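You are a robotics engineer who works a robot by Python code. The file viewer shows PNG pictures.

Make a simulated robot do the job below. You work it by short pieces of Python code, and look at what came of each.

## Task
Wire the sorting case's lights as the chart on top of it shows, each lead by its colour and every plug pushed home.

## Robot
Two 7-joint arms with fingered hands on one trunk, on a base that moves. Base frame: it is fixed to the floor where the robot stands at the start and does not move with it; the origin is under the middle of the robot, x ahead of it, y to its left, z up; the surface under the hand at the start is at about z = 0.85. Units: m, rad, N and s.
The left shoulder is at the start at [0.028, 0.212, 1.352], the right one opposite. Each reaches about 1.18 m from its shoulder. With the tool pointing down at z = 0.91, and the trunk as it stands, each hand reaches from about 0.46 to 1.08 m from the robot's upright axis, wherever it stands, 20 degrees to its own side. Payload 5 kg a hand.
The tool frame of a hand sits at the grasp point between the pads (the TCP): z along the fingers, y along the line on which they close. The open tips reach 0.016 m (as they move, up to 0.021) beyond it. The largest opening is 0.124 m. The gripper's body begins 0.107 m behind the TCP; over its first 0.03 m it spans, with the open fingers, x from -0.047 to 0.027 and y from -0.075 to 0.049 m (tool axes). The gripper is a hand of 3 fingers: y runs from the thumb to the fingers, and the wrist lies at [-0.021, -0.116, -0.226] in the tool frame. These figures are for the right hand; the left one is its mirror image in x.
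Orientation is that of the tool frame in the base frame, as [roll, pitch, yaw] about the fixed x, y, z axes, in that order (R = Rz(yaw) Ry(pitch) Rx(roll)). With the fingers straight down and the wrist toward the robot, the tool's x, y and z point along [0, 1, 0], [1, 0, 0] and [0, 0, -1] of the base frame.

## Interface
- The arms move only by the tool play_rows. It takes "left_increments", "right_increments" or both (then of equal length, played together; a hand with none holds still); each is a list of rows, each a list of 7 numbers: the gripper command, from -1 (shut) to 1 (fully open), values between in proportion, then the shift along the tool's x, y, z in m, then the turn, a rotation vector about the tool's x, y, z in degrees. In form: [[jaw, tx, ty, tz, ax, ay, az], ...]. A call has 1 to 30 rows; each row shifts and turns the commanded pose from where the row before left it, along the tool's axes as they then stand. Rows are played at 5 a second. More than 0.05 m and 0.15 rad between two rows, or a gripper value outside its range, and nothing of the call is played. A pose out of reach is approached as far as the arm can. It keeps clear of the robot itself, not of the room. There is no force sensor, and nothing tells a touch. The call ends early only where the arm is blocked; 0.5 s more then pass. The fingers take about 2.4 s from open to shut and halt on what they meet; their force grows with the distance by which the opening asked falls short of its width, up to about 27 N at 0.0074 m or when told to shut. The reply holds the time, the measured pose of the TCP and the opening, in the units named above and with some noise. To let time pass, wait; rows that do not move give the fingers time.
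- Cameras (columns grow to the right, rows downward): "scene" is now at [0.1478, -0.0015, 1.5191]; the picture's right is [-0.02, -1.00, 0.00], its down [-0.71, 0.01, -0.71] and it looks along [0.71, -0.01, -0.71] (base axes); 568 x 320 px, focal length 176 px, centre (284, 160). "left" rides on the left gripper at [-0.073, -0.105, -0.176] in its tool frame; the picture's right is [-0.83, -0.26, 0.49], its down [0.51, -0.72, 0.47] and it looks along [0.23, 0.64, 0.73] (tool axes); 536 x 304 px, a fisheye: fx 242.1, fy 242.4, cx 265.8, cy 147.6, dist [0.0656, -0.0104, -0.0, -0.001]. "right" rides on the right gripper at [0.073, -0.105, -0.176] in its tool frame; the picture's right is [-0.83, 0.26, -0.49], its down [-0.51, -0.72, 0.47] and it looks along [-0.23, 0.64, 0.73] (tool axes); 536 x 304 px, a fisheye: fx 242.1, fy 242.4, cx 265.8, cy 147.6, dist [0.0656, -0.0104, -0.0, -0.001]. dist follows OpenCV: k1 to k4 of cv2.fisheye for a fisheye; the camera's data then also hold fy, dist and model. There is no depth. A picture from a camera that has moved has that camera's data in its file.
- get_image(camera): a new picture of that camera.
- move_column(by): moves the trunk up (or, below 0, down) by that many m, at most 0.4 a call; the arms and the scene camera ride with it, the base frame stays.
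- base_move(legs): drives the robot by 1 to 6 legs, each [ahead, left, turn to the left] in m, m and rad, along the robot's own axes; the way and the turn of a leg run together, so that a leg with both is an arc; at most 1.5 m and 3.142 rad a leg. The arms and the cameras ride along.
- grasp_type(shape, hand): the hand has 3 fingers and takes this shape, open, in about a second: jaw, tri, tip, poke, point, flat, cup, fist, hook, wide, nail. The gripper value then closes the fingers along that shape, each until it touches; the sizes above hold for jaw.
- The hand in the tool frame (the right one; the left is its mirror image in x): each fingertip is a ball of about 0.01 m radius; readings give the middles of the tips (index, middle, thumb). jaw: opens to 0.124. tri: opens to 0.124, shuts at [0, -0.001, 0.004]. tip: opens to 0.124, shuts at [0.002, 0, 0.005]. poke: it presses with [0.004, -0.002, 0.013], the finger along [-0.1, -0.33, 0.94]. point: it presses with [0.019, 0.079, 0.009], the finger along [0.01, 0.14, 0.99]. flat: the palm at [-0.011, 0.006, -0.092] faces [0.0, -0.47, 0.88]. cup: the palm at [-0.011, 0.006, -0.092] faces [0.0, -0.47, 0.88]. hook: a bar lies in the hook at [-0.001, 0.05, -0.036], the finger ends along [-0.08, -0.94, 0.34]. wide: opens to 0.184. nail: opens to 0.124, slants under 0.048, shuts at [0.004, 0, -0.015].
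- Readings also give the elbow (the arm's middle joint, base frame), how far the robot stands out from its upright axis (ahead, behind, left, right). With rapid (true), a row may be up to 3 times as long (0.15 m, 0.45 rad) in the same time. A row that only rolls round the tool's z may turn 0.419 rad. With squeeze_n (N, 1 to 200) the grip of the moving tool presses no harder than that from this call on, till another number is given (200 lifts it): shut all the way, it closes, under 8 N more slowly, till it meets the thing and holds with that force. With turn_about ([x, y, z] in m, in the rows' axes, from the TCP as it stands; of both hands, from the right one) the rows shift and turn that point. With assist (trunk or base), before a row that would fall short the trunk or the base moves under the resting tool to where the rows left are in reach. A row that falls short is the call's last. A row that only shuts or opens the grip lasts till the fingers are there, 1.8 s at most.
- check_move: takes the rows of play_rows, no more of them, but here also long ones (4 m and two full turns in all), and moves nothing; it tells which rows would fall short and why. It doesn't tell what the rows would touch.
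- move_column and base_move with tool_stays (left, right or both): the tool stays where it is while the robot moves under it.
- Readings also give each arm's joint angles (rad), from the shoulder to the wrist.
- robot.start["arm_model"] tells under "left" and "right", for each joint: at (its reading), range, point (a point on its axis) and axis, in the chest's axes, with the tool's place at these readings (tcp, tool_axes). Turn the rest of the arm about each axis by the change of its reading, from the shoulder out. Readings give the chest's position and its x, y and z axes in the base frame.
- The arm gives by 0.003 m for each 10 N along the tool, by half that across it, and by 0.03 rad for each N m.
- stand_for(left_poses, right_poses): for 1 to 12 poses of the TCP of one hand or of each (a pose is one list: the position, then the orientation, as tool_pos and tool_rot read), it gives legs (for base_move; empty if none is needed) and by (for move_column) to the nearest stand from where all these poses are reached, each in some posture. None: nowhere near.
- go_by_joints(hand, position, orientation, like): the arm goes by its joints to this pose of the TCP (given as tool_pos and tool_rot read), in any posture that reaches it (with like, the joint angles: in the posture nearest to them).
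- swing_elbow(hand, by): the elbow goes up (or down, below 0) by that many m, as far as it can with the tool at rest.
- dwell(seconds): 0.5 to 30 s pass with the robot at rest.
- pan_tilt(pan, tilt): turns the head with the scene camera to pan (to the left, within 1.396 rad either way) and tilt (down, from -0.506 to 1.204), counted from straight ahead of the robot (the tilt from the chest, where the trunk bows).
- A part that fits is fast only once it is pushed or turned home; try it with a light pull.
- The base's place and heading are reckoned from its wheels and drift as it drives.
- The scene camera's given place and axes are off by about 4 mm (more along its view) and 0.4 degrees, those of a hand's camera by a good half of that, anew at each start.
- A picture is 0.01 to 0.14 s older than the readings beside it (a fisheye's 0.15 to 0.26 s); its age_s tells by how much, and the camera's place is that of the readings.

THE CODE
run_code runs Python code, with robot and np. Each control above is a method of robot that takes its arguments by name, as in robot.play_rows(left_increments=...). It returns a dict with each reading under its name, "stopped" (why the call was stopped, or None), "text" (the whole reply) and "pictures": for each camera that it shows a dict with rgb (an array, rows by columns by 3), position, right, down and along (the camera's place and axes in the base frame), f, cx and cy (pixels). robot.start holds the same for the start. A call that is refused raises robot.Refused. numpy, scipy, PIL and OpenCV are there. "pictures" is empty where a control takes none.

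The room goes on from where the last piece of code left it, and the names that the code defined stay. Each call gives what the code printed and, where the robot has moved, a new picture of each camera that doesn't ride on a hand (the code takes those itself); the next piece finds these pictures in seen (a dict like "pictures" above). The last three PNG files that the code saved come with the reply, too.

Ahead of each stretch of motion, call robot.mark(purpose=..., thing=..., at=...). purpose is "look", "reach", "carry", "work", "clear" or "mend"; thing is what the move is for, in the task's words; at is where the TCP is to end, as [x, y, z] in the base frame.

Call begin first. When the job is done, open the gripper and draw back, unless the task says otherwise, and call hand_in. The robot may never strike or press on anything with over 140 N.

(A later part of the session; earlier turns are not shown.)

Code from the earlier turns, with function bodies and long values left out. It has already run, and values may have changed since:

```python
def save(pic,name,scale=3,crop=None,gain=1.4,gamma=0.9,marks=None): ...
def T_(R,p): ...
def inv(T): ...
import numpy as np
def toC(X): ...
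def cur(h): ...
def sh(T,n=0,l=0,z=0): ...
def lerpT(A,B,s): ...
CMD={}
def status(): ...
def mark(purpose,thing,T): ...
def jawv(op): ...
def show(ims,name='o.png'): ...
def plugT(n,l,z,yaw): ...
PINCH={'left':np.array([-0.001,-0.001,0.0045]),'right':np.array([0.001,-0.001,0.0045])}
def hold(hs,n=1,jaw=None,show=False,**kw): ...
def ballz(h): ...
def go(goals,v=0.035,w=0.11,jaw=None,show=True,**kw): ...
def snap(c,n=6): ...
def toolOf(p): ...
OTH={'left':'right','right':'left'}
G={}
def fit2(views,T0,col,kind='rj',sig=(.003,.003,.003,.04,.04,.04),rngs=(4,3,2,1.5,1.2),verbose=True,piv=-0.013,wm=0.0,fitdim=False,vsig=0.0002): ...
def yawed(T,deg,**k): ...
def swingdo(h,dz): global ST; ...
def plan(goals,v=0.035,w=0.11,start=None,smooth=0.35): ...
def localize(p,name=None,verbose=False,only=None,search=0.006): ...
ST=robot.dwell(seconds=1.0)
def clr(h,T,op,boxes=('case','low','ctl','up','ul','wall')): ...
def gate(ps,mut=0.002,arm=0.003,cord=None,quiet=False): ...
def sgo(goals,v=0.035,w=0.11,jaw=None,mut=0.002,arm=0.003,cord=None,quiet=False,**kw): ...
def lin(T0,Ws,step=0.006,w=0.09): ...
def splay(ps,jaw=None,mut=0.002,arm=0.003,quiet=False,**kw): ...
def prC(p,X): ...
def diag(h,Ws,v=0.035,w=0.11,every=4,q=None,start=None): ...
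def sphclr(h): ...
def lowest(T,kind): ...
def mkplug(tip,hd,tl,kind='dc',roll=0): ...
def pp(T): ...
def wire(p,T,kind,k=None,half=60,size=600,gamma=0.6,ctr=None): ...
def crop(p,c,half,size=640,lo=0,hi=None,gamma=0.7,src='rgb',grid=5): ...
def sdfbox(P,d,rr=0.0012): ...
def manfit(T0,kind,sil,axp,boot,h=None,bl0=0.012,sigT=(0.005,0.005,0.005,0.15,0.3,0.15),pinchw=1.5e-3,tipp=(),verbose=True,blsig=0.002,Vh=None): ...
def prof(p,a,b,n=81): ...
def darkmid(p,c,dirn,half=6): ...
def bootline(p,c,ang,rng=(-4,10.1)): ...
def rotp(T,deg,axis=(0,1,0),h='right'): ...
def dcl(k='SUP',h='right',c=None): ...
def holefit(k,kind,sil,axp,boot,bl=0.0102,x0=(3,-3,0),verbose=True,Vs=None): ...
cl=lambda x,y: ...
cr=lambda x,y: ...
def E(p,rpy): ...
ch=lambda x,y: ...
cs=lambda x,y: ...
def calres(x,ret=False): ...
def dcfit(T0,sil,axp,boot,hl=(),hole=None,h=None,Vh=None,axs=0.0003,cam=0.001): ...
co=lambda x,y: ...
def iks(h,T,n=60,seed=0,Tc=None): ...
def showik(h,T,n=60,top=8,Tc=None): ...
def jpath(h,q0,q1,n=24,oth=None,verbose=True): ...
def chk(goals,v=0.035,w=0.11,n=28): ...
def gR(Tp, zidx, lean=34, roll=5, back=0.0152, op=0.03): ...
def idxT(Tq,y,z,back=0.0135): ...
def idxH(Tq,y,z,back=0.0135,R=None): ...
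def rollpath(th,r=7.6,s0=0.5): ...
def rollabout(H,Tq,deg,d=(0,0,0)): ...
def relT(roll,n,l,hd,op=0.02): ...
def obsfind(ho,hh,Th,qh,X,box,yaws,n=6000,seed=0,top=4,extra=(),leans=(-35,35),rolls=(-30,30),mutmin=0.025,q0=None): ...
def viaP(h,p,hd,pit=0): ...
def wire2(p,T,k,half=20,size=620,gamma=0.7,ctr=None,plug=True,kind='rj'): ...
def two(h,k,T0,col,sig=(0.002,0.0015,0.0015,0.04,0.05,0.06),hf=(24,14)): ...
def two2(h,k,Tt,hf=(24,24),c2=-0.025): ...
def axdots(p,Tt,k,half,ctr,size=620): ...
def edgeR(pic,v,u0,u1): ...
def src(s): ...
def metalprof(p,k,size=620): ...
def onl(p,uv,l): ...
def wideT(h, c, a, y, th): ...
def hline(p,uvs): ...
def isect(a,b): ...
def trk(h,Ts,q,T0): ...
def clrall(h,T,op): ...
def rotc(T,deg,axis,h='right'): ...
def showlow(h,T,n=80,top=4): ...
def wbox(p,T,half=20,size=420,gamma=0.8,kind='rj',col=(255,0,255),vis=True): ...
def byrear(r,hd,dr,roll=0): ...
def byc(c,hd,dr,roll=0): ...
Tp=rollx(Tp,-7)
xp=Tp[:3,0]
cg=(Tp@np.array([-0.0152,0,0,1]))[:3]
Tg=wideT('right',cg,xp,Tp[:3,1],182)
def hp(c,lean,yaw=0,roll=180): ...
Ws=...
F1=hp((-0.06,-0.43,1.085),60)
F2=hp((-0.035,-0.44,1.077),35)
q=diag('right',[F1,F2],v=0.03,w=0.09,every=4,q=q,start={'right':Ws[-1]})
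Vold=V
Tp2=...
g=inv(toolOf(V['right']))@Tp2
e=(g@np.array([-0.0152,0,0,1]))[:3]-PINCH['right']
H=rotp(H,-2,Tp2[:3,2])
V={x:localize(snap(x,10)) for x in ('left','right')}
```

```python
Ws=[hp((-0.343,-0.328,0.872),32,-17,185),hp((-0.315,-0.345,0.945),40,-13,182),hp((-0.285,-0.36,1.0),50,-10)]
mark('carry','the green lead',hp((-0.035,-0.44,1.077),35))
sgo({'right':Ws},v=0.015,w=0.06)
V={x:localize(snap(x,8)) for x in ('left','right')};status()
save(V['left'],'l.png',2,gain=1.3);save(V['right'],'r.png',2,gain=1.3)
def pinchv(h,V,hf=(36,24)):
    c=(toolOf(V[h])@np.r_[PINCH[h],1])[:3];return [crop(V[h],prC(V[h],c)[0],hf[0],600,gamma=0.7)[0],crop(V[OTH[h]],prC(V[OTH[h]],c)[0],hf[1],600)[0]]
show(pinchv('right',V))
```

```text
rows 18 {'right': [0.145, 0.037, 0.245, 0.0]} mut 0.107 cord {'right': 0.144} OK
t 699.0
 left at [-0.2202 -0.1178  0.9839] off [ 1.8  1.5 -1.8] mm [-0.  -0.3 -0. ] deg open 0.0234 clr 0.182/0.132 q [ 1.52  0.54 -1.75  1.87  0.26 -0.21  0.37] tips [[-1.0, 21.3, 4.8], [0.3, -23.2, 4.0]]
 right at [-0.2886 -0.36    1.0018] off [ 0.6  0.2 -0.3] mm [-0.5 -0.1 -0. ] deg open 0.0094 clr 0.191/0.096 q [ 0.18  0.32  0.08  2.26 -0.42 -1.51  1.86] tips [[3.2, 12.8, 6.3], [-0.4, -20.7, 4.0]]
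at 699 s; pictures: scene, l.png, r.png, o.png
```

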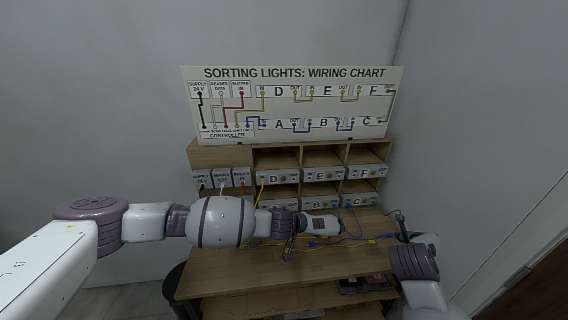

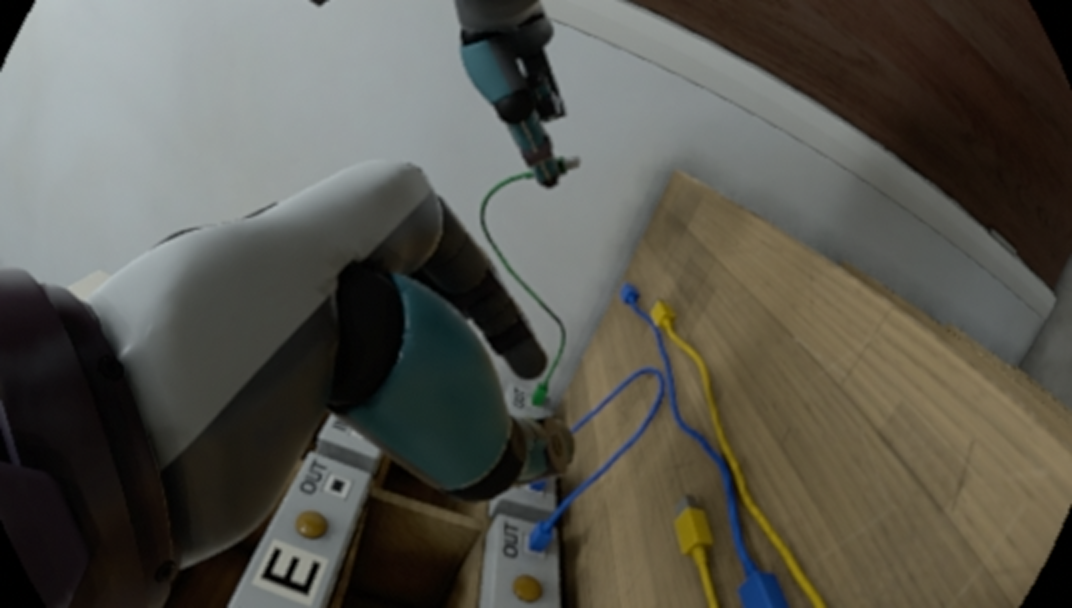

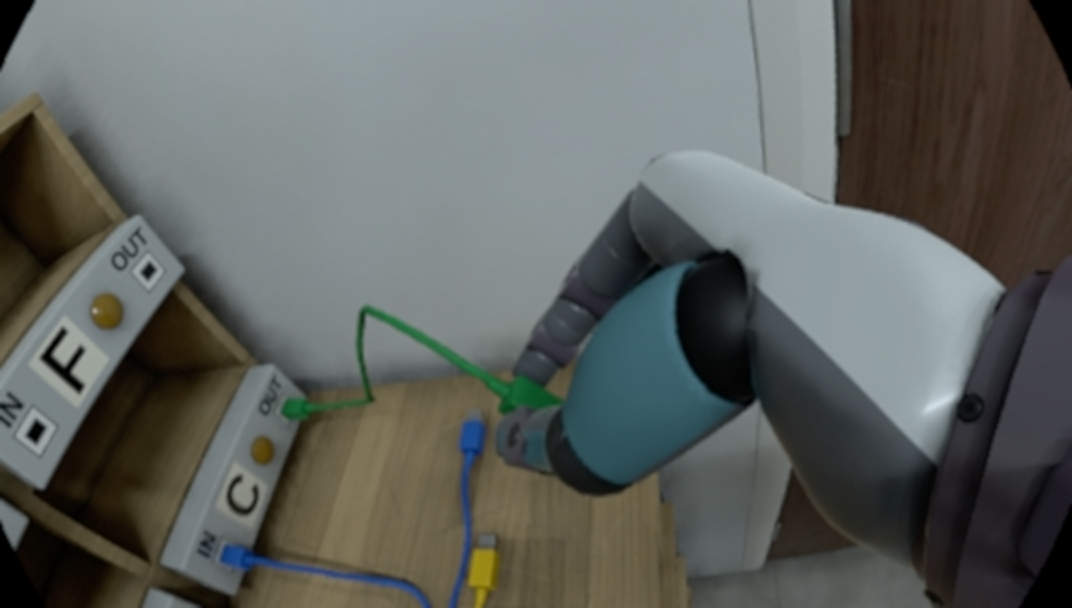

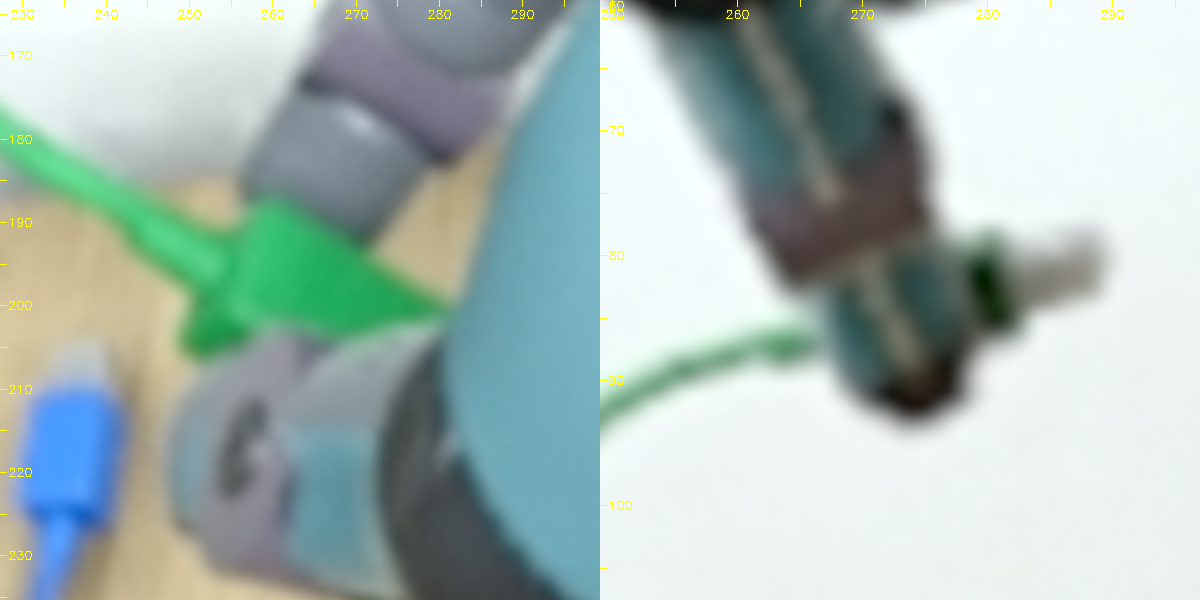

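```python
Vb=V
hold(['right'],4,jaw={'right':-1},squeeze_n=1.5)
V={x:localize(snap(x,8)) for x in ('left','right')};status()
show(pinchv('right',V,(50,50)))
```

```text
t 700.3
 left at [-0.2202 -0.1176  0.9841] off [ 1.8  1.7 -1.6] mm [-0.  -0.3 -0. ] deg open 0.0234 clr 0.182/0.131 q [ 1.52  0.54 -1.75  1.87  0.26 -0.21  0.37] tips [[-1.0, 21.3, 4.8], [0.3, -23.2, 4.0]]
 right at [-0.2887 -0.3599  1.0018] off [ 0.5  0.4 -0.3] mm [-0.5 -0.1 -0. ] deg open 0.0120 clr 0.191/0.096 q [ 0.18  0.32  0.08  2.26 -0.42 -1.51  1.86] tips [[3.0, 13.8, 5.0], [0.1, -20.3, 2.7]]
at 700 s; pictures: scene, o.png
```

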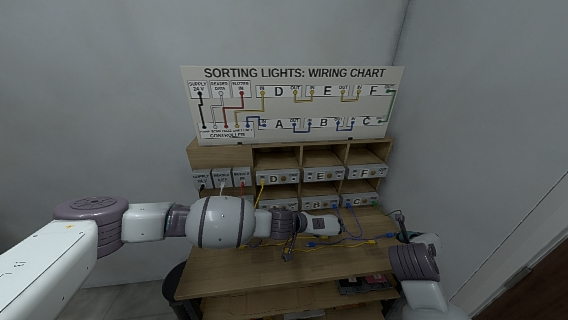

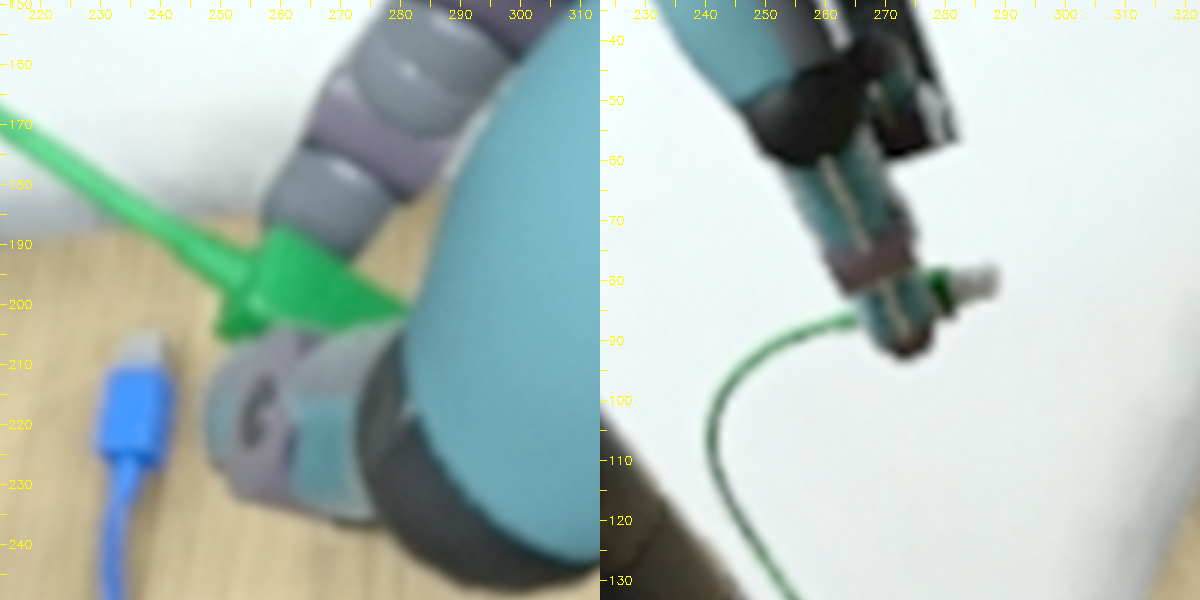

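```python
T0=toolOf(V['right'])@inv(toolOf(Vold['right']))@Tp2 if False else toolOf(V['right'])@inv(Tg)@sh(Tp,l=0.003)
Tq=fit2([V['left'],V['right']],T0,'green','rj',sig=(0.002,0.002,0.002,0.08,0.08,0.08),rngs=(4,3,2,1.5,1.2),wm=0.6)
show([wbox(V['right'],Tq,30,600,0.6),wbox(V['left'],Tq,20,600)])
G['right']=inv(toolOf(V['right']))@Tq;print(G['right'].round(3))
Lp=yawed(CMD['left'],10,n=0.03,l=0.28,z=0.01)
for hd,dr in [(135,35),(125,38),(115,40),(125,28)]:
    Ps=[byc((-0.29,-0.30,0.96),158,45),byc((-0.275,-0.235,0.905),hd+5,dr+2),byc((-0.270,-0.215,0.873),hd,dr)]
    Ws=[P@inv(G['right']) for P in Ps];print(hd,dr,pp(Ws[-1]))
    q=diag('right',Ws,every=100);r=chk({'right':Ws,'left':[lerpT(CMD['left'],Lp,0.8),Lp,Lp]},0.02,0.07)
```

```text
plug [-0.2941 -0.3545  0.9868] rpy [ -7.8  51.2 164.5] d [ 0.3  0.7 -0.5] sd [0.4 0.5 0.8] [2.9 2.2 1.8] n [17, 28] mad px 0.09 
[[-0.998 -0.058 -0.029 -0.015]
 [-0.06   0.996  0.07  -0.004]
 [ 0.025  0.071 -0.997  0.005]
 [ 0.     0.     0.     1.   ]]
135 35 (array([-0.272, -0.217,  0.879]), array([174., -33., -41.]))
0 [-0.29 -0.36  1.  ] [ 0.18  0.32  0.09  2.27 -0.41 -1.5   1.86] j4 0.25 arm 0.188 elb [-0.83 -0.22  0.9 ]
10 [-0.27 -0.22  0.88] [ 0.42 -0.07 -0.17  1.81 -1.06 -2.01  2.1 ] j6 0.00 arm 0.080 elb [-0.7  -0.04  0.89]
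every row is in reach
left fingertips at the last pose, as now bent (base frame): [[0.701, 0.157, 0.999], [0.675, 0.204, 1.042], [0.703, 0.198, 0.983]]
right fingertips at the last pose, as now bent (base frame): [[0.66, -0.22, 0.876], [0.633, -0.171, 0.922], [0.677, -0.191, 0.873]]
125 38 (array([-0.273, -0.216,  0.879]), array([173., -36., -51.]))
0 [-0.29 -0.36  1.  ] [ 0.18  0.32  0.09  2.27 -0.41 -1.5   1.86] j4 0.25 arm 0.188 elb [-0.83 -0.22  0.9 ]
11 [-0.27 -0.22  0.88] [ 0.46 -0.17 -0.08  1.73 -1.21 -2.01  2.2 ] j6 0.00 arm 0.064 elb [-0.67  0.    0.9 ]
every row is in reach
left fingertips at the last pose, as now bent (base frame): [[0.701, 0.157, 0.999], [0.675, 0.203, 1.042], [0.703, 0.198, 0.983]]
right fingertips at the last pose, as now bent (base frame): [[0.657, -0.219, 0.877], [0.638, -0.165, 0.919], [0.68, -0.193, 0.873]]
115 40 (array([-0.273, -0.215,  0.879]), array([173., -38., -61.]))
0 [-0.29 -0.36  1.  ] [ 0.18  0.32  0.09  2.27 -0.41 -1.5   1.86] j4 0.25 arm 0.188 elb [-0.83 -0.22  0.9 ]
13 [-0.27 -0.22  0.88] [ 0.52 -0.28  0.04  1.63 -1.34 -2.01  2.31] j6 0.00 arm 0.053 elb [-0.65  0.05  0.92]
every row is in reach
left fingertips at the last pose, as now bent (base frame): [[0.701, 0.157, 0.998], [0.675, 0.204, 1.041], [0.703, 0.198, 0.983]]
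right fingertips at the last pose, as now bent (base frame): [[0.654, -0.217, 0.877], [0.645, -0.159, 0.917], [0.681, -0.196, 0.873]]
125 28 (array([-0.272, -0.217,  0.879]), array([174., -26., -51.]))
0 [-0.29 -0.36  1.  ] [ 0.18  0.32  0.09  2.27 -0.41 -1.5   1.86] j4 0.25 arm 0.188 elb [-0.83 -0.22  0.9 ]
12 [-0.27 -0.22  0.88] [ 0.51 -0.26  0.05  1.72 -1.23 -2.01  2.03] j6 0.00 arm 0.073 elb [-0.65  0.04  0.92]
every row is in reach
left fingertips at the last pose, as now bent (base frame): [[0.701, 0.157, 0.999], [0.675, 0.203, 1.042], [0.703, 0.198, 0.983]]
right fingertips at the last pose, as now bent (base frame): [[0.657, -0.219, 0.876], [0.644, -0.171, 0.927], [0.68, -0.194, 0.873]]
at 700 s; pictures: scene, o.png
```

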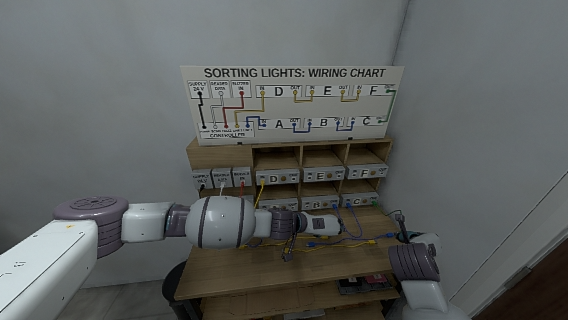

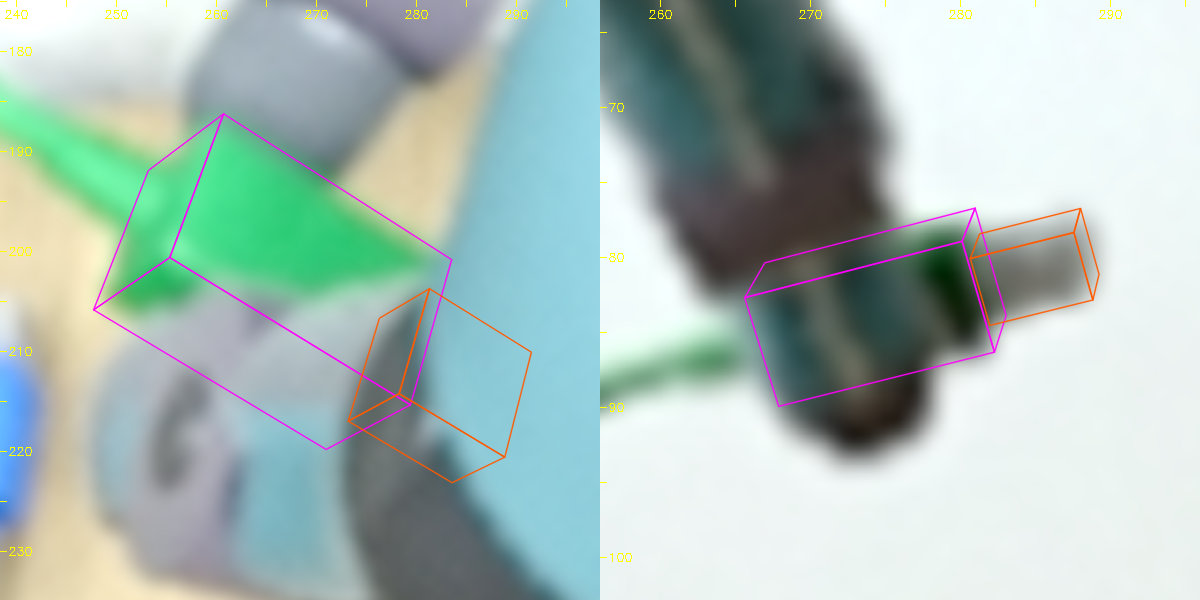

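```python
Ps=[byc((-0.29,-0.305,0.955),155,44,-6),byc((-0.274,-0.235,0.905),130,35,-3),byc((-0.269,-0.215,0.8725),123,32,-2)]
Ws=[P@inv(G['right']) for P in Ps]
for P,W in zip(Ps,Ws):
    r=(P@np.array([-0.0255,0,0,1]))[:3];print(pp(W),'chord %.3f'%np.linalg.norm(r-[-0.0255,-0.44,0.897]),clrall('right',W,0.014),'low %.4f'%lowest(P,'rj'))
mark('mend','the green lead',Ws[-1])
sgo({'right':Ws,'left':[lerpT(CMD['left'],Lp,0.7),Lp,Lp]},v=0.025,w=0.08,squeeze_n=4)
V={x:localize(snap(x,8)) for x in ('left','right')};status();print(ballz('right'),toC(ST['right_elbow']).round(3))
save(V['left'],'l.png',2,gain=1.3);save(V['right'],'r.png',2,gain=1.3)
show(pinchv('right',V))
```

```text
(array([-0.292, -0.307,  0.96 ]), array([179., -43., -20.])) chord 0.295 {'table': 0.094, 'wall': 0.157, 'frame': 0.157} low 0.9355
(array([-0.277, -0.237,  0.911]), array([177., -33., -46.])) chord 0.312 {'table': 0.044, 'wall': 0.239, 'frame': 0.251} low 0.8883
(array([-0.272, -0.216,  0.878]), array([176., -30., -53.])) chord 0.322 {'table': 0.011, 'wall': 0.261, 'frame': 0.275} low 0.8569
rows 23 {'right': [0.071, 0.045, 0.0, 0.001], 'left': [0.183, 0.134, 0.449, 0.0]} mut 0.107 cord {'right': 0.073, 'left': 0.044} OK
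t 705.1
 left at [-0.1899  0.1611  0.9943] off [ 2.1  0.4 -1.4] mm [ 0.  -0.1  0.1] deg open 0.0234 clr 0.193/0.143 q [ 1.54  1.08 -1.78  2.06  0.26 -0.02  0.33] tips [[-1.0, 21.3, 4.8], [0.3, -23.2, 4.0]]
 right at [-0.2697 -0.2152  0.877 ] off [ 1.8  1.3 -1.1] mm [-0.5  0.1  0.3] deg open 0.0084 clr 0.069/0.044 q [ 0.49 -0.22 -0.    1.72 -1.19 -2.02  2.13] tips [[2.9, 12.9, 6.5], [0.0, -19.1, 4.2]]
[0.8737 0.8721] [-0.658  0.021  0.911]
at 705 s; pictures: scene, l.png, r.png, o.png
```

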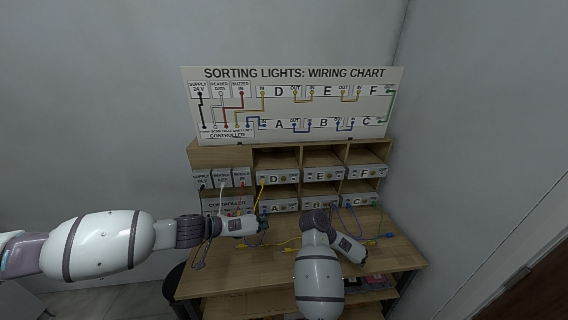

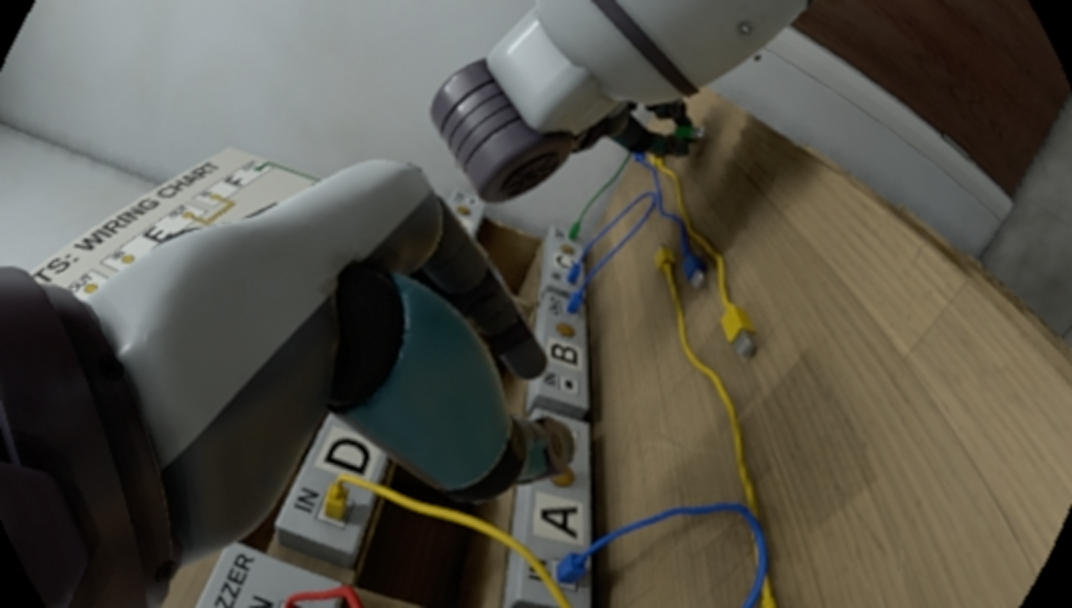

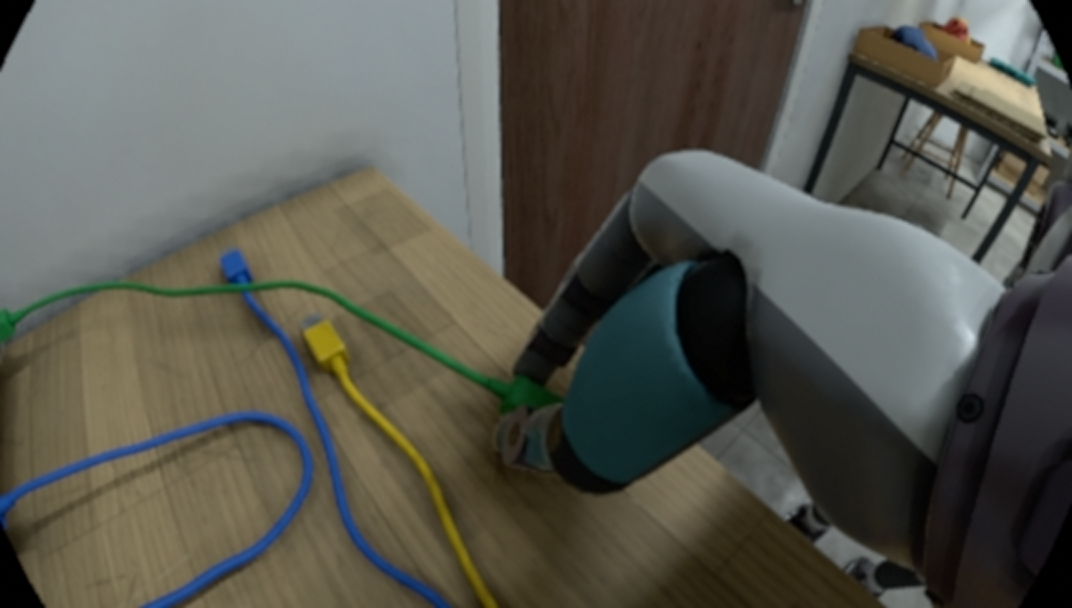

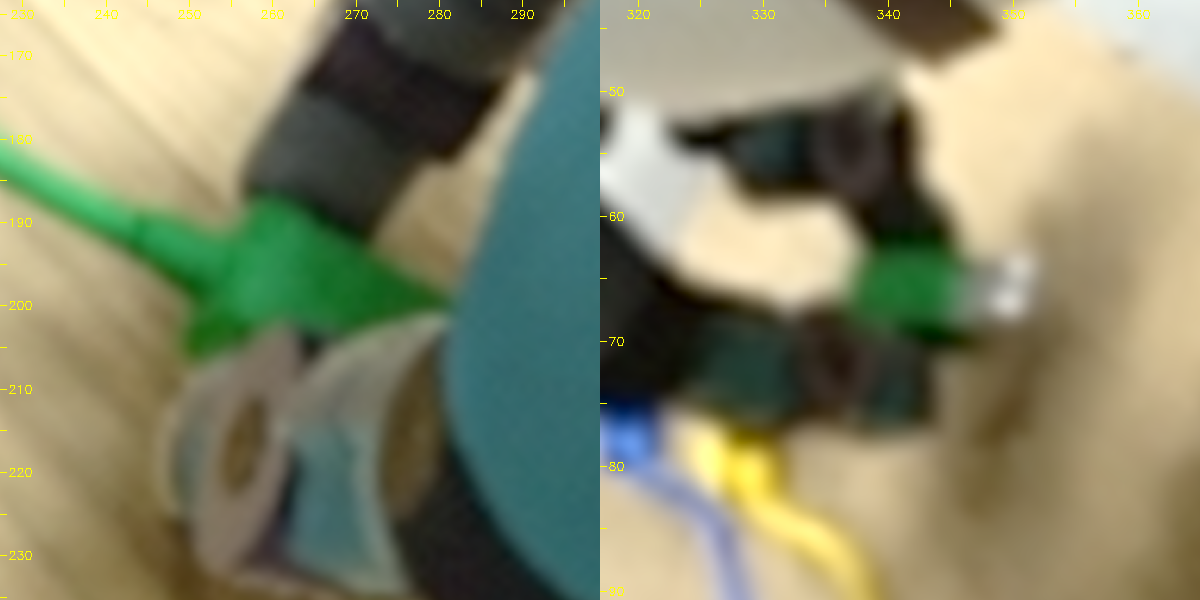

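```python
H=sh(CMD['right'],z=-0.007)
go({'right':[H]},v=0.003,show=False,squeeze_n=2);print(ballz('right'))
hold(['right'],1,jaw={'right':jawv(0.036)},squeeze_n=20)
V={x:localize(snap(x,10)) for x in ('left','right')};status();print(ballz('right'))
save(V['right'],'r.png',2,gain=1.3)
show(pinchv('right',V))
```

```text
[0.8659 0.8643]
t 707.8
 left at [-0.1899  0.1613  0.9942] off [ 2.1  0.6 -1.5] mm [ 0.  -0.1  0.1] deg open 0.0234 clr 0.193/0.143 q [ 1.54  1.08 -1.78  2.06  0.26 -0.02  0.33] tips [[-1.0, 21.3, 4.8], [0.3, -23.2, 4.0]]
 right at [-0.2708 -0.2158  0.8693] off [ 0.7  0.6 -1.8] mm [-0.3  0.1  0.2] deg open 0.0354 clr 0.065/0.037 q [ 0.49 -0.23 -0.    1.71 -1.19 -2.01  2.15] tips [[0.9, 28.7, 5.2], [0.3, -29.1, 4.1]]
[0.8672 0.864 ]
at 708 s; pictures: scene, r.png, o.png
```

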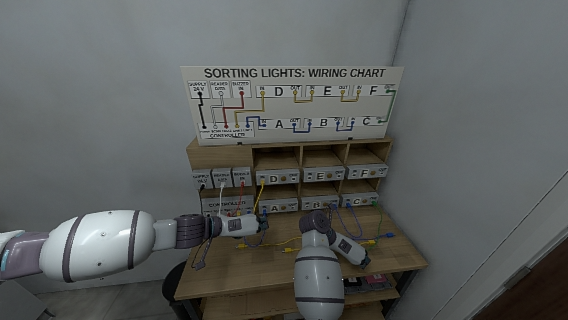

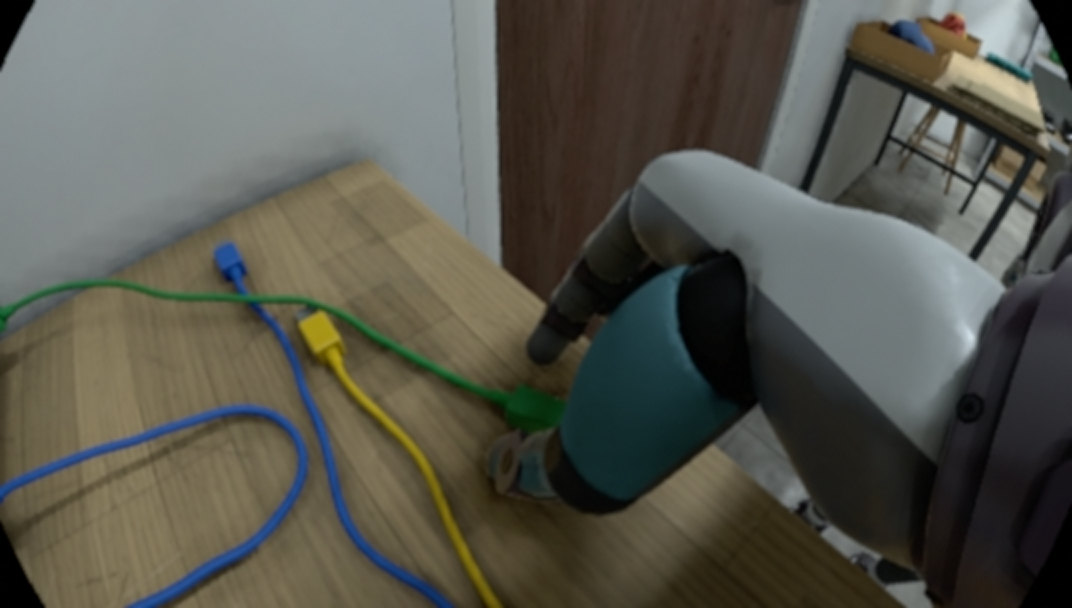

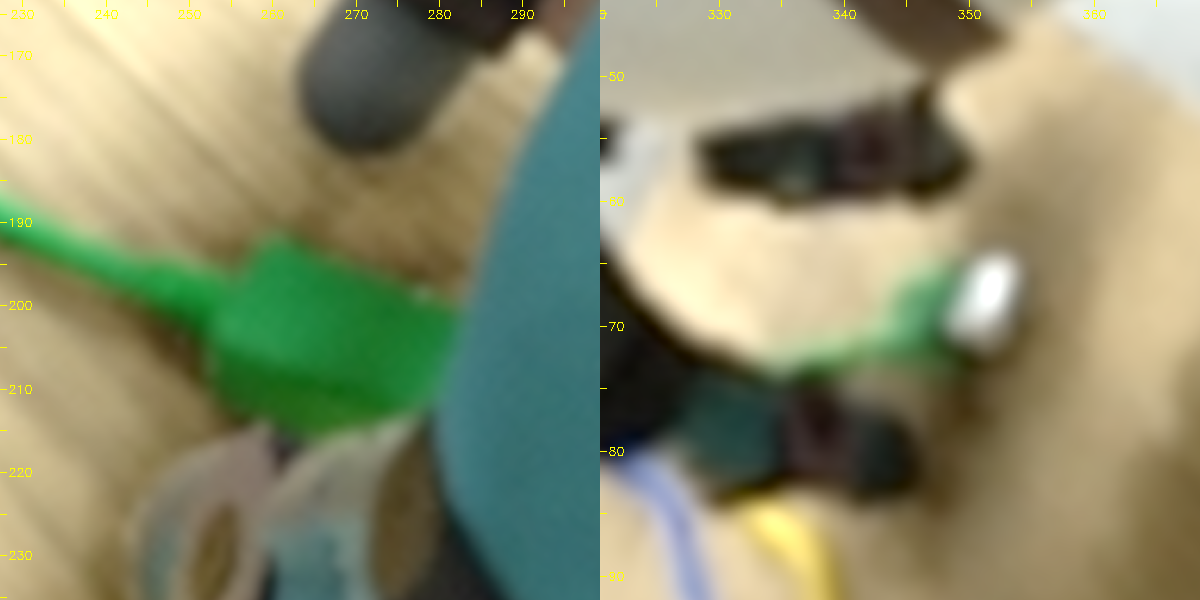

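```python
T0=byc((-0.270,-0.214,0.858),120,0)
Tp=fit2([V['right']],T0,'green','rj',sig=(.004,.004,2e-4,2e-3,2e-3,.1),rngs=(6,4,3,2,1.5,1.2))
show([wbox(V['right'],Tp,30,600,0.6),wbox(V['left'],Tp,16,600)])
Tg=gR(Tp,0.8605,34,2.3);print(pp(Tg))
hv=Tg@T_(np.eye(3),(0,0,-0.03))
c=Tp[:3,3]
W1=sh(CMD['right'],z=0.03);W1=yawed(W1,8)
Ws=[W1,hp((-0.275,-0.225,0.915),30,0),hp((-0.28,-0.23,0.915),30,45),hp((-0.275,-0.232,0.905),32,90),hv]
q=diag('right',Ws,v=0.03,w=0.13,every=3);r=chk({'right':Ws+[Tg]},0.03,0.13)
```

```text
plug [-0.277 -0.201  0.858] rpy [  0.    0.  115.7] d [ 2.   0.5 -0. ] sd [0.4 0.3 0.2] [0.1 0.1 1.3] n [34] mad px 0.04 
(array([-0.268, -0.217,  0.864]), array([-177.,  -34.,  114.]))
0 [-0.27 -0.22  0.87] [ 0.48 -0.23 -0.    1.72 -1.19 -2.01  2.14] j6 0.00 arm 0.067 elb [-0.66  0.02  0.91]
3 [-0.27 -0.22  0.89] [ 0.46 -0.21 -0.03  1.79 -1.17 -1.99  2.05] j6 0.02 arm 0.082 elb [-0.67  0.01  0.9 ]
6 [-0.27 -0.22  0.91] [ 0.39 -0.15 -0.08  1.94 -1.06 -1.88  1.86] j6 0.13 arm 0.113 elb [-0.71 -0.01  0.89]
9 [-0.28 -0.22  0.91] [ 0.29 -0.05 -0.08  2.11 -0.81 -1.72  1.63] j6 0.28 arm 0.157 elb [-0.76 -0.05  0.88]
12 [-0.28 -0.23  0.92] [ 0.21  0.08 -0.02  2.22 -0.47 -1.58  1.41] j4 0.30 arm 0.182 elb [-0.8  -0.11  0.87]
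15 [-0.28 -0.23  0.92] [ 0.16  0.23  0.05  2.25 -0.09 -1.44  1.2 ] j4 0.27 arm 0.189 elb [-0.84 -0.18  0.89]
18 [-0.28 -0.23  0.92] [ 0.13  0.41  0.11  2.2   0.32 -1.29  0.96] j4 0.31 arm 0.147 elb [-0.86 -0.26  0.91]
21 [-0.28 -0.23  0.91] [ 0.14  0.59  0.11  2.08  0.75 -1.15  0.66] j4 0.43 arm 0.082 elb [-0.85 -0.34  0.95]
24 [-0.27 -0.24  0.91] [ 0.23  0.72  0.03  1.92  1.15 -1.12  0.27] j4 0.60 arm 0.028 elb [-0.82 -0.39  0.99]
27 [-0.26 -0.23  0.9 ] [ 0.4   0.74 -0.09  1.72  1.4  -1.26 -0.07] j6 0.75 arm -0.009 elb [-0.77 -0.4   1.01]
30 [-0.26 -0.23  0.89] [ 0.48  0.73 -0.15  1.62  1.47 -1.35 -0.21] j6 0.65 arm -0.014 elb [-0.74 -0.4   1.01]
31 [-0.26 -0.23  0.89] [ 0.49  0.73 -0.15  1.62  1.47 -1.36 -0.22] j6 0.65 arm -0.014 elb [-0.73 -0.4   1.01]
every row is in reach
right fingertips at the last pose, as now bent (base frame): [[0.69, -0.188, 0.858], [0.689, -0.243, 0.903], [0.642, -0.219, 0.861]]
at 708 s; pictures: scene, o.png
```

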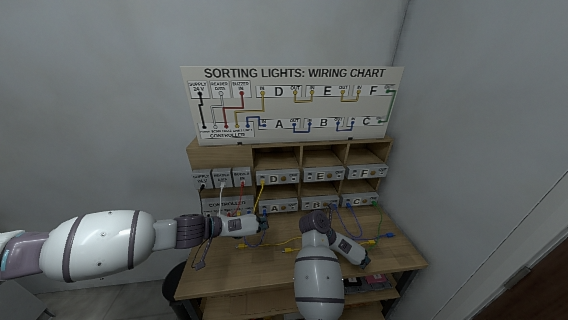

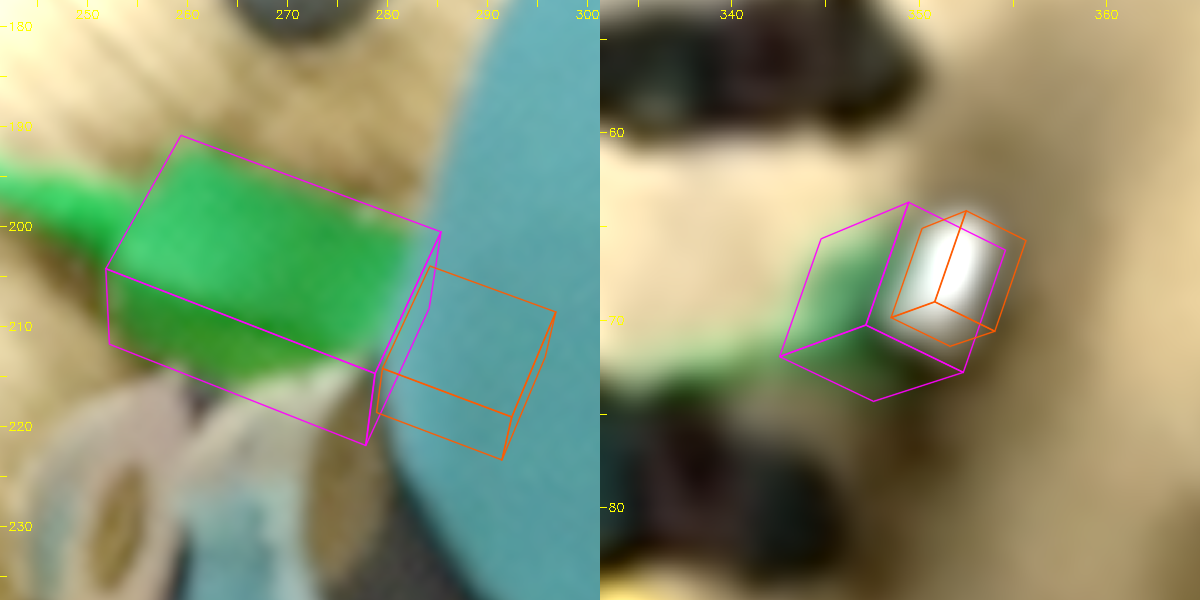

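```python
Ws=[W1,hp((-0.275,-0.225,0.912),30,0),hp((-0.278,-0.228,0.912),30,45),hp((-0.272,-0.228,0.905),32,78)]
Lo=sh(Lp,l=-0.17,z=-0.02,n=0.0)
L0=CMD['left']
mark('reach','the green lead',Tg)
sgo({'right':Ws,'left':[L0,sh(L0,l=-0.01),lerpT(L0,Lo,0.45),Lo]},v=0.03,w=0.135,jaw={'right':jawv(0.030)})
status();print(sphclr('right'),toC(ST['right_elbow']).round(3))
q=diag('right',[hv,Tg],every=2)
```

```text
rows 24 {'right': [0.055, 0.038, 0.0, 0.0], 'left': [0.174, 0.124, 0.447, 0.0]} mut 0.103 cord {'right': 0.073, 'left': 0.044} OK
t 712.7
 left at [-0.1893 -0.0092  0.9744] off [ 2.7  0.1 -1.3] mm [ 0.  -0.1  0.1] deg open 0.0234 clr 0.172/0.122 q [ 1.4   0.74 -1.64  1.97  0.18 -0.28  0.39] tips [[-1.0, 21.3, 4.8], [0.3, -23.2, 4.0]]
 right at [-0.2718 -0.2306  0.9065] off [-0.1  0.8 -1.8] mm [-0.  0.  0.] deg open 0.0297 clr 0.004/0.076 q [ 0.18  0.84 -0.07  2.    0.99 -0.94  0.61] tips [[0.8, 24.5, 4.8], [-0.5, -25.8, 2.7]]
[228. 127.   4.  37.  29.  33.  62.  61. 136. 124.] [-0.845 -0.421  1.027]
0 [-0.27 -0.23  0.91] [ 0.18  0.84 -0.07  2.    0.99 -0.94  0.61] j4 0.51 arm 0.002 elb [-0.85 -0.42  1.03]
2 [-0.27 -0.23  0.91] [ 0.22  0.87 -0.1   1.95  1.12 -0.94  0.48] j4 0.56 arm -0.007 elb [-0.83 -0.43  1.04]
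4 [-0.27 -0.23  0.9 ] [ 0.31  0.89 -0.17  1.84  1.33 -0.98  0.22] j4 0.67 arm -0.016 elb [-0.81 -0.44  1.05]
6 [-0.26 -0.23  0.89] [ 0.42  0.87 -0.23  1.73  1.49 -1.1  -0.01] j4 0.78 arm -0.023 elb [-0.77 -0.44  1.05]
8 [-0.26 -0.23  0.89] [ 0.51  0.84 -0.29  1.63  1.57 -1.22 -0.2 ] j6 0.79 arm -0.025 elb [-0.74 -0.43  1.05]
10 [-0.27 -0.22  0.86] [ 0.49  0.82 -0.31  1.62  1.56 -1.2  -0.22] j6 0.80 arm -0.015 elb [-0.75 -0.42  1.04]
at 713 s; pictures: scene
```

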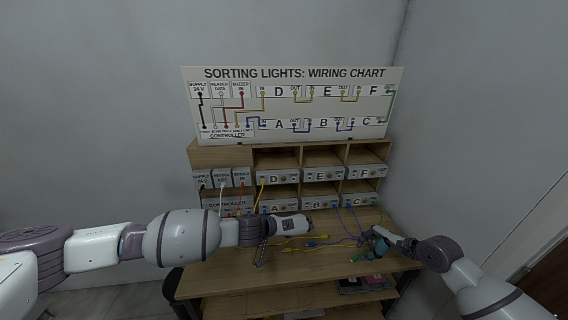

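```python
swingdo('right',-0.135);status();print(sphclr('right'))
q=diag('right',[hv,Tg],every=3)
```

```text
swing None [-0.79  -0.211  0.897]
t 714.9
 left at [-0.1902 -0.0092  0.9746] off [ 1.8  0.1 -1.1] mm [ 0.  -0.1  0.1] deg open 0.0234 clr 0.172/0.122 q [ 1.4   0.74 -1.64  1.97  0.18 -0.28  0.39] tips [[-1.0, 21.3, 4.8], [0.3, -23.2, 4.0]]
 right at [-0.2704 -0.2312  0.9073] off [ 1.3  0.2 -1. ] mm [-0.2  0.1  0.2] deg open 0.0297 clr 0.060/0.076 q [ 0.27  0.27  0.32  2.    0.79 -1.43  0.2 ] tips [[0.8, 24.5, 4.8], [-0.5, -25.8, 2.7]]
[302. 264. 214. 194. 133. 106. 107.  60. 133. 123.]
0 [-0.27 -0.23  0.91] [ 0.27  0.27  0.32  2.    0.79 -1.43  0.2 ] j4 0.51 arm 0.061 elb [-0.79 -0.21  0.89]
3 [-0.27 -0.23  0.9 ] [ 0.32  0.33  0.29  1.9   0.94 -1.48  0.06] j6 0.52 arm 0.044 elb [-0.77 -0.24  0.91]
6 [-0.26 -0.23  0.89] [ 0.41  0.4   0.22  1.73  1.11 -1.59 -0.15] j6 0.42 arm 0.026 elb [-0.73 -0.28  0.93]
9 [-0.27 -0.22  0.87] [ 0.46  0.42  0.15  1.62  1.18 -1.64 -0.3 ] j6 0.36 arm 0.027 elb [-0.71 -0.28  0.94]
10 [-0.27 -0.22  0.86] [ 0.45  0.41  0.15  1.63  1.18 -1.64 -0.31] j6 0.37 arm 0.031 elb [-0.72 -0.28  0.93]
at 715 s; pictures: scene
```

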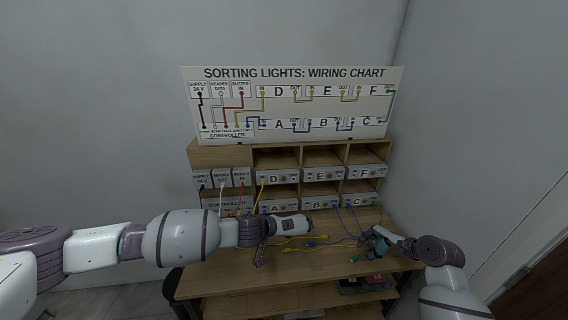

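```python
hv=sh(Tg,z=0.018)@T_(np.eye(3),(0,0,-0.004))
mark('reach','the green lead',Tg)
sgo({'right':[hv]},v=0.02,w=0.12)
status();print(sphclr('right'),toC(ST['right_elbow']).round(3),ballz('right'))
V={x:localize(snap(x,10)) for x in ('left','right')}
print((toolOf(V['right'])[:3,3]-cur('right')[:3,3]).round(4))
Tp1=fit2([V['right']],Tp,'green','rj',sig=(.004,.004,2e-4,2e-3,2e-3,.1),rngs=(6,4,3,2,1.5,1.2))
Tp2=fit2([V['right'],V['left']],Tp1,'green','rj',sig=(.003,.003,0.002,0.05,0.03,.1),rngs=(3,2,1.5,1.2),wm=0.6)
show([wbox(V['right'],Tp2,30,600,0.6),wbox(V['left'],Tp2,22,600)])
```

```text
rows 9 {'right': [0.028, 0.055, 0.346, 0.0]} mut 0.207 cord {'right': 0.054} OK
t 716.7
 left at [-0.1899 -0.0089  0.9741] off [ 2.1  0.4 -1.6] mm [ 0.  -0.1  0.1] deg open 0.0234 clr 0.172/0.123 q [ 1.4   0.74 -1.64  1.97  0.18 -0.28  0.39] tips [[-1.0, 21.3, 4.8], [0.3, -23.2, 4.0]]
 right at [-0.267  -0.2185  0.8838] off [-0.1  0.7 -1.8] mm [-0.  -0.2  0.1] deg open 0.0297 clr 0.029/0.054 q [ 0.47  0.42  0.15  1.64  1.18 -1.66 -0.28] tips [[0.8, 24.5, 4.8], [-0.5, -25.8, 2.7]]
[276. 216. 141. 126.  55.  37.  53.  29.  88.  98.] [-0.712 -0.281  0.938] [0.8792 0.8823]
[-0.0009 -0.0006 -0.0002]
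plug [-0.2776 -0.2043  0.858 ] rpy [  0.    0.  116.9] d [-2.7  1.7 -0. ] sd [0.2 0.3 0.2] [0.1 0.1 0.8] n [37] mad px 0.06 
plug [-0.2767 -0.2035  0.8554] rpy [  1.5   2.7 115.6] d [ 0.3 -0.9 -2. ] sd [0.2 0.2 0.3] [2.3 0.9 0.6] n [64, 22] mad px 0.10
at 717 s; pictures: scene, o.png
```

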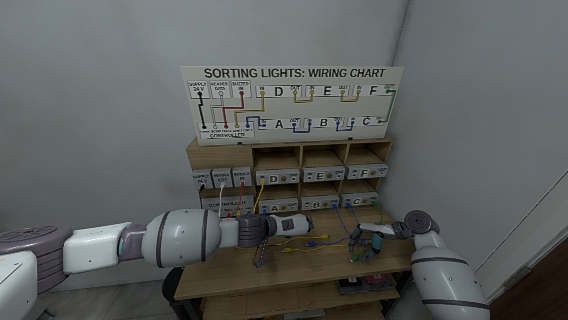

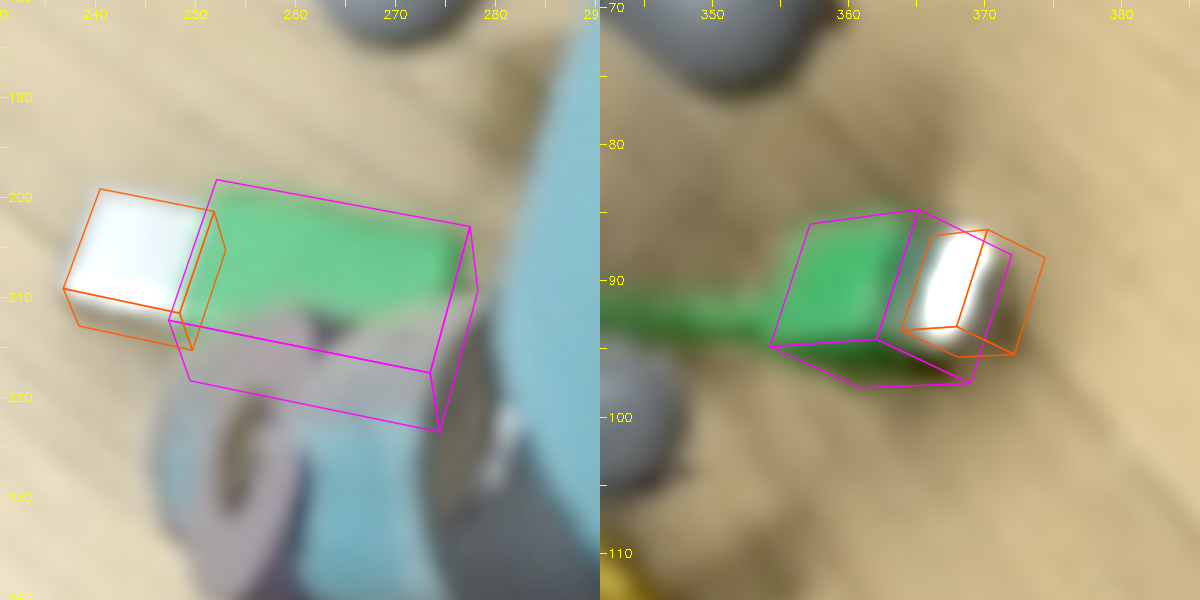

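```python
Tpp=plugT(Tp2[0,3],Tp2[1,3],0.858,116.0)
Tg=gR(Tpp,0.8605,34,2.0,back=0.0152)
d=toolOf(V['right'])[:3,3]-CMD['right'][:3,3];print(d.round(4))
H=sh(Tg,n=-d[0],l=-d[1],z=0.0008)
splay({'right':lin(CMD['right'],[sh(H,z=0.008),H],[0.005,0.003])})
status();print(ballz('right'))
V={x:localize(snap(x,10)) for x in ('left','right')}
g=inv(toolOf(V['right']))@Tp2;e=(g@np.array([-0.0152,0,0,1]))[:3]-PINCH['right'];print('plug frame',(g[:3,:3].T@e*1000).round(1))
show([wbox(V['right'],Tp2,32,600,0.6),wbox(V['left'],Tp2,24,600)])
```

```text
[-0.001   0.0001 -0.002 ]
rows 7 {'right': [0.028, 0.034, 0.345, 0.0]} mut 0.206 cord {'right': 0.04} OK
t 718.3
 left at [-0.19   -0.0087  0.9758] off [2.  0.6 0.1] mm [ 0.  -0.1  0.1] deg open 0.0234 clr 0.172/0.123 q [ 1.4   0.74 -1.64  1.97  0.18 -0.28  0.39] tips [[-1.0, 21.3, 4.8], [0.3, -23.2, 4.0]]
 right at [-0.2663 -0.2197  0.866 ] off [0.3 0.1 1. ] mm [-0.2 -0.  -0.1] deg open 0.0309 clr 0.029/0.035 q [ 0.46  0.41  0.16  1.61  1.18 -1.64 -0.32] tips [[2.7, 23.9, 5.1], [-0.5, -25.8, 2.7]]
[0.8625 0.8643]
plug frame [-0.4  1.6 -7.6]
at 718 s; pictures: scene, o.png
```

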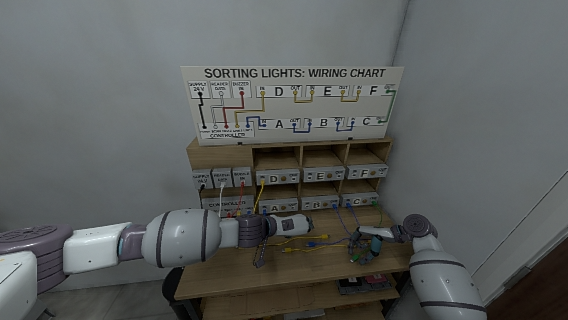

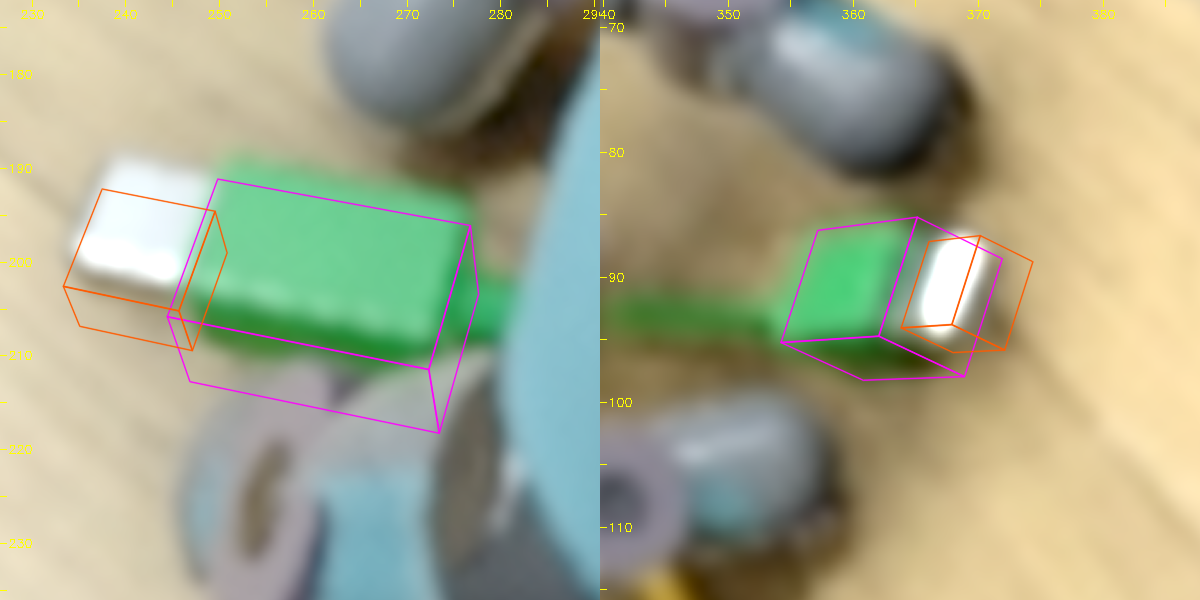

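```python
hold(['right'],1,jaw={'right':-1},squeeze_n=22)
status();print(ballz('right'))
V={x:localize(snap(x,10)) for x in ('left','right')}
show([wbox(V['right'],Tp2,32,600,0.6),wbox(V['left'],Tp2,24,600)])
```

```text
t 719.0
 left at [-0.1898 -0.0088  0.9759] off [2.2 0.5 0.2] mm [ 0.  -0.1  0.1] deg open 0.0234 clr 0.173/0.123 q [ 1.4   0.74 -1.64  1.97  0.18 -0.28  0.39] tips [[-1.0, 21.3, 4.8], [0.3, -23.2, 4.0]]
 right at [-0.266  -0.2185  0.8662] off [0.6 1.2 1.2] mm [-0.2 -0.  -0.1] deg open 0.0225 clr 0.029/0.035 q [ 0.46  0.41  0.16  1.61  1.18 -1.64 -0.32] tips [[2.0, 21.0, 5.7], [1.4, -21.0, 3.7]]
[0.8619 0.8646]
at 719 s; pictures: scene, o.png
```

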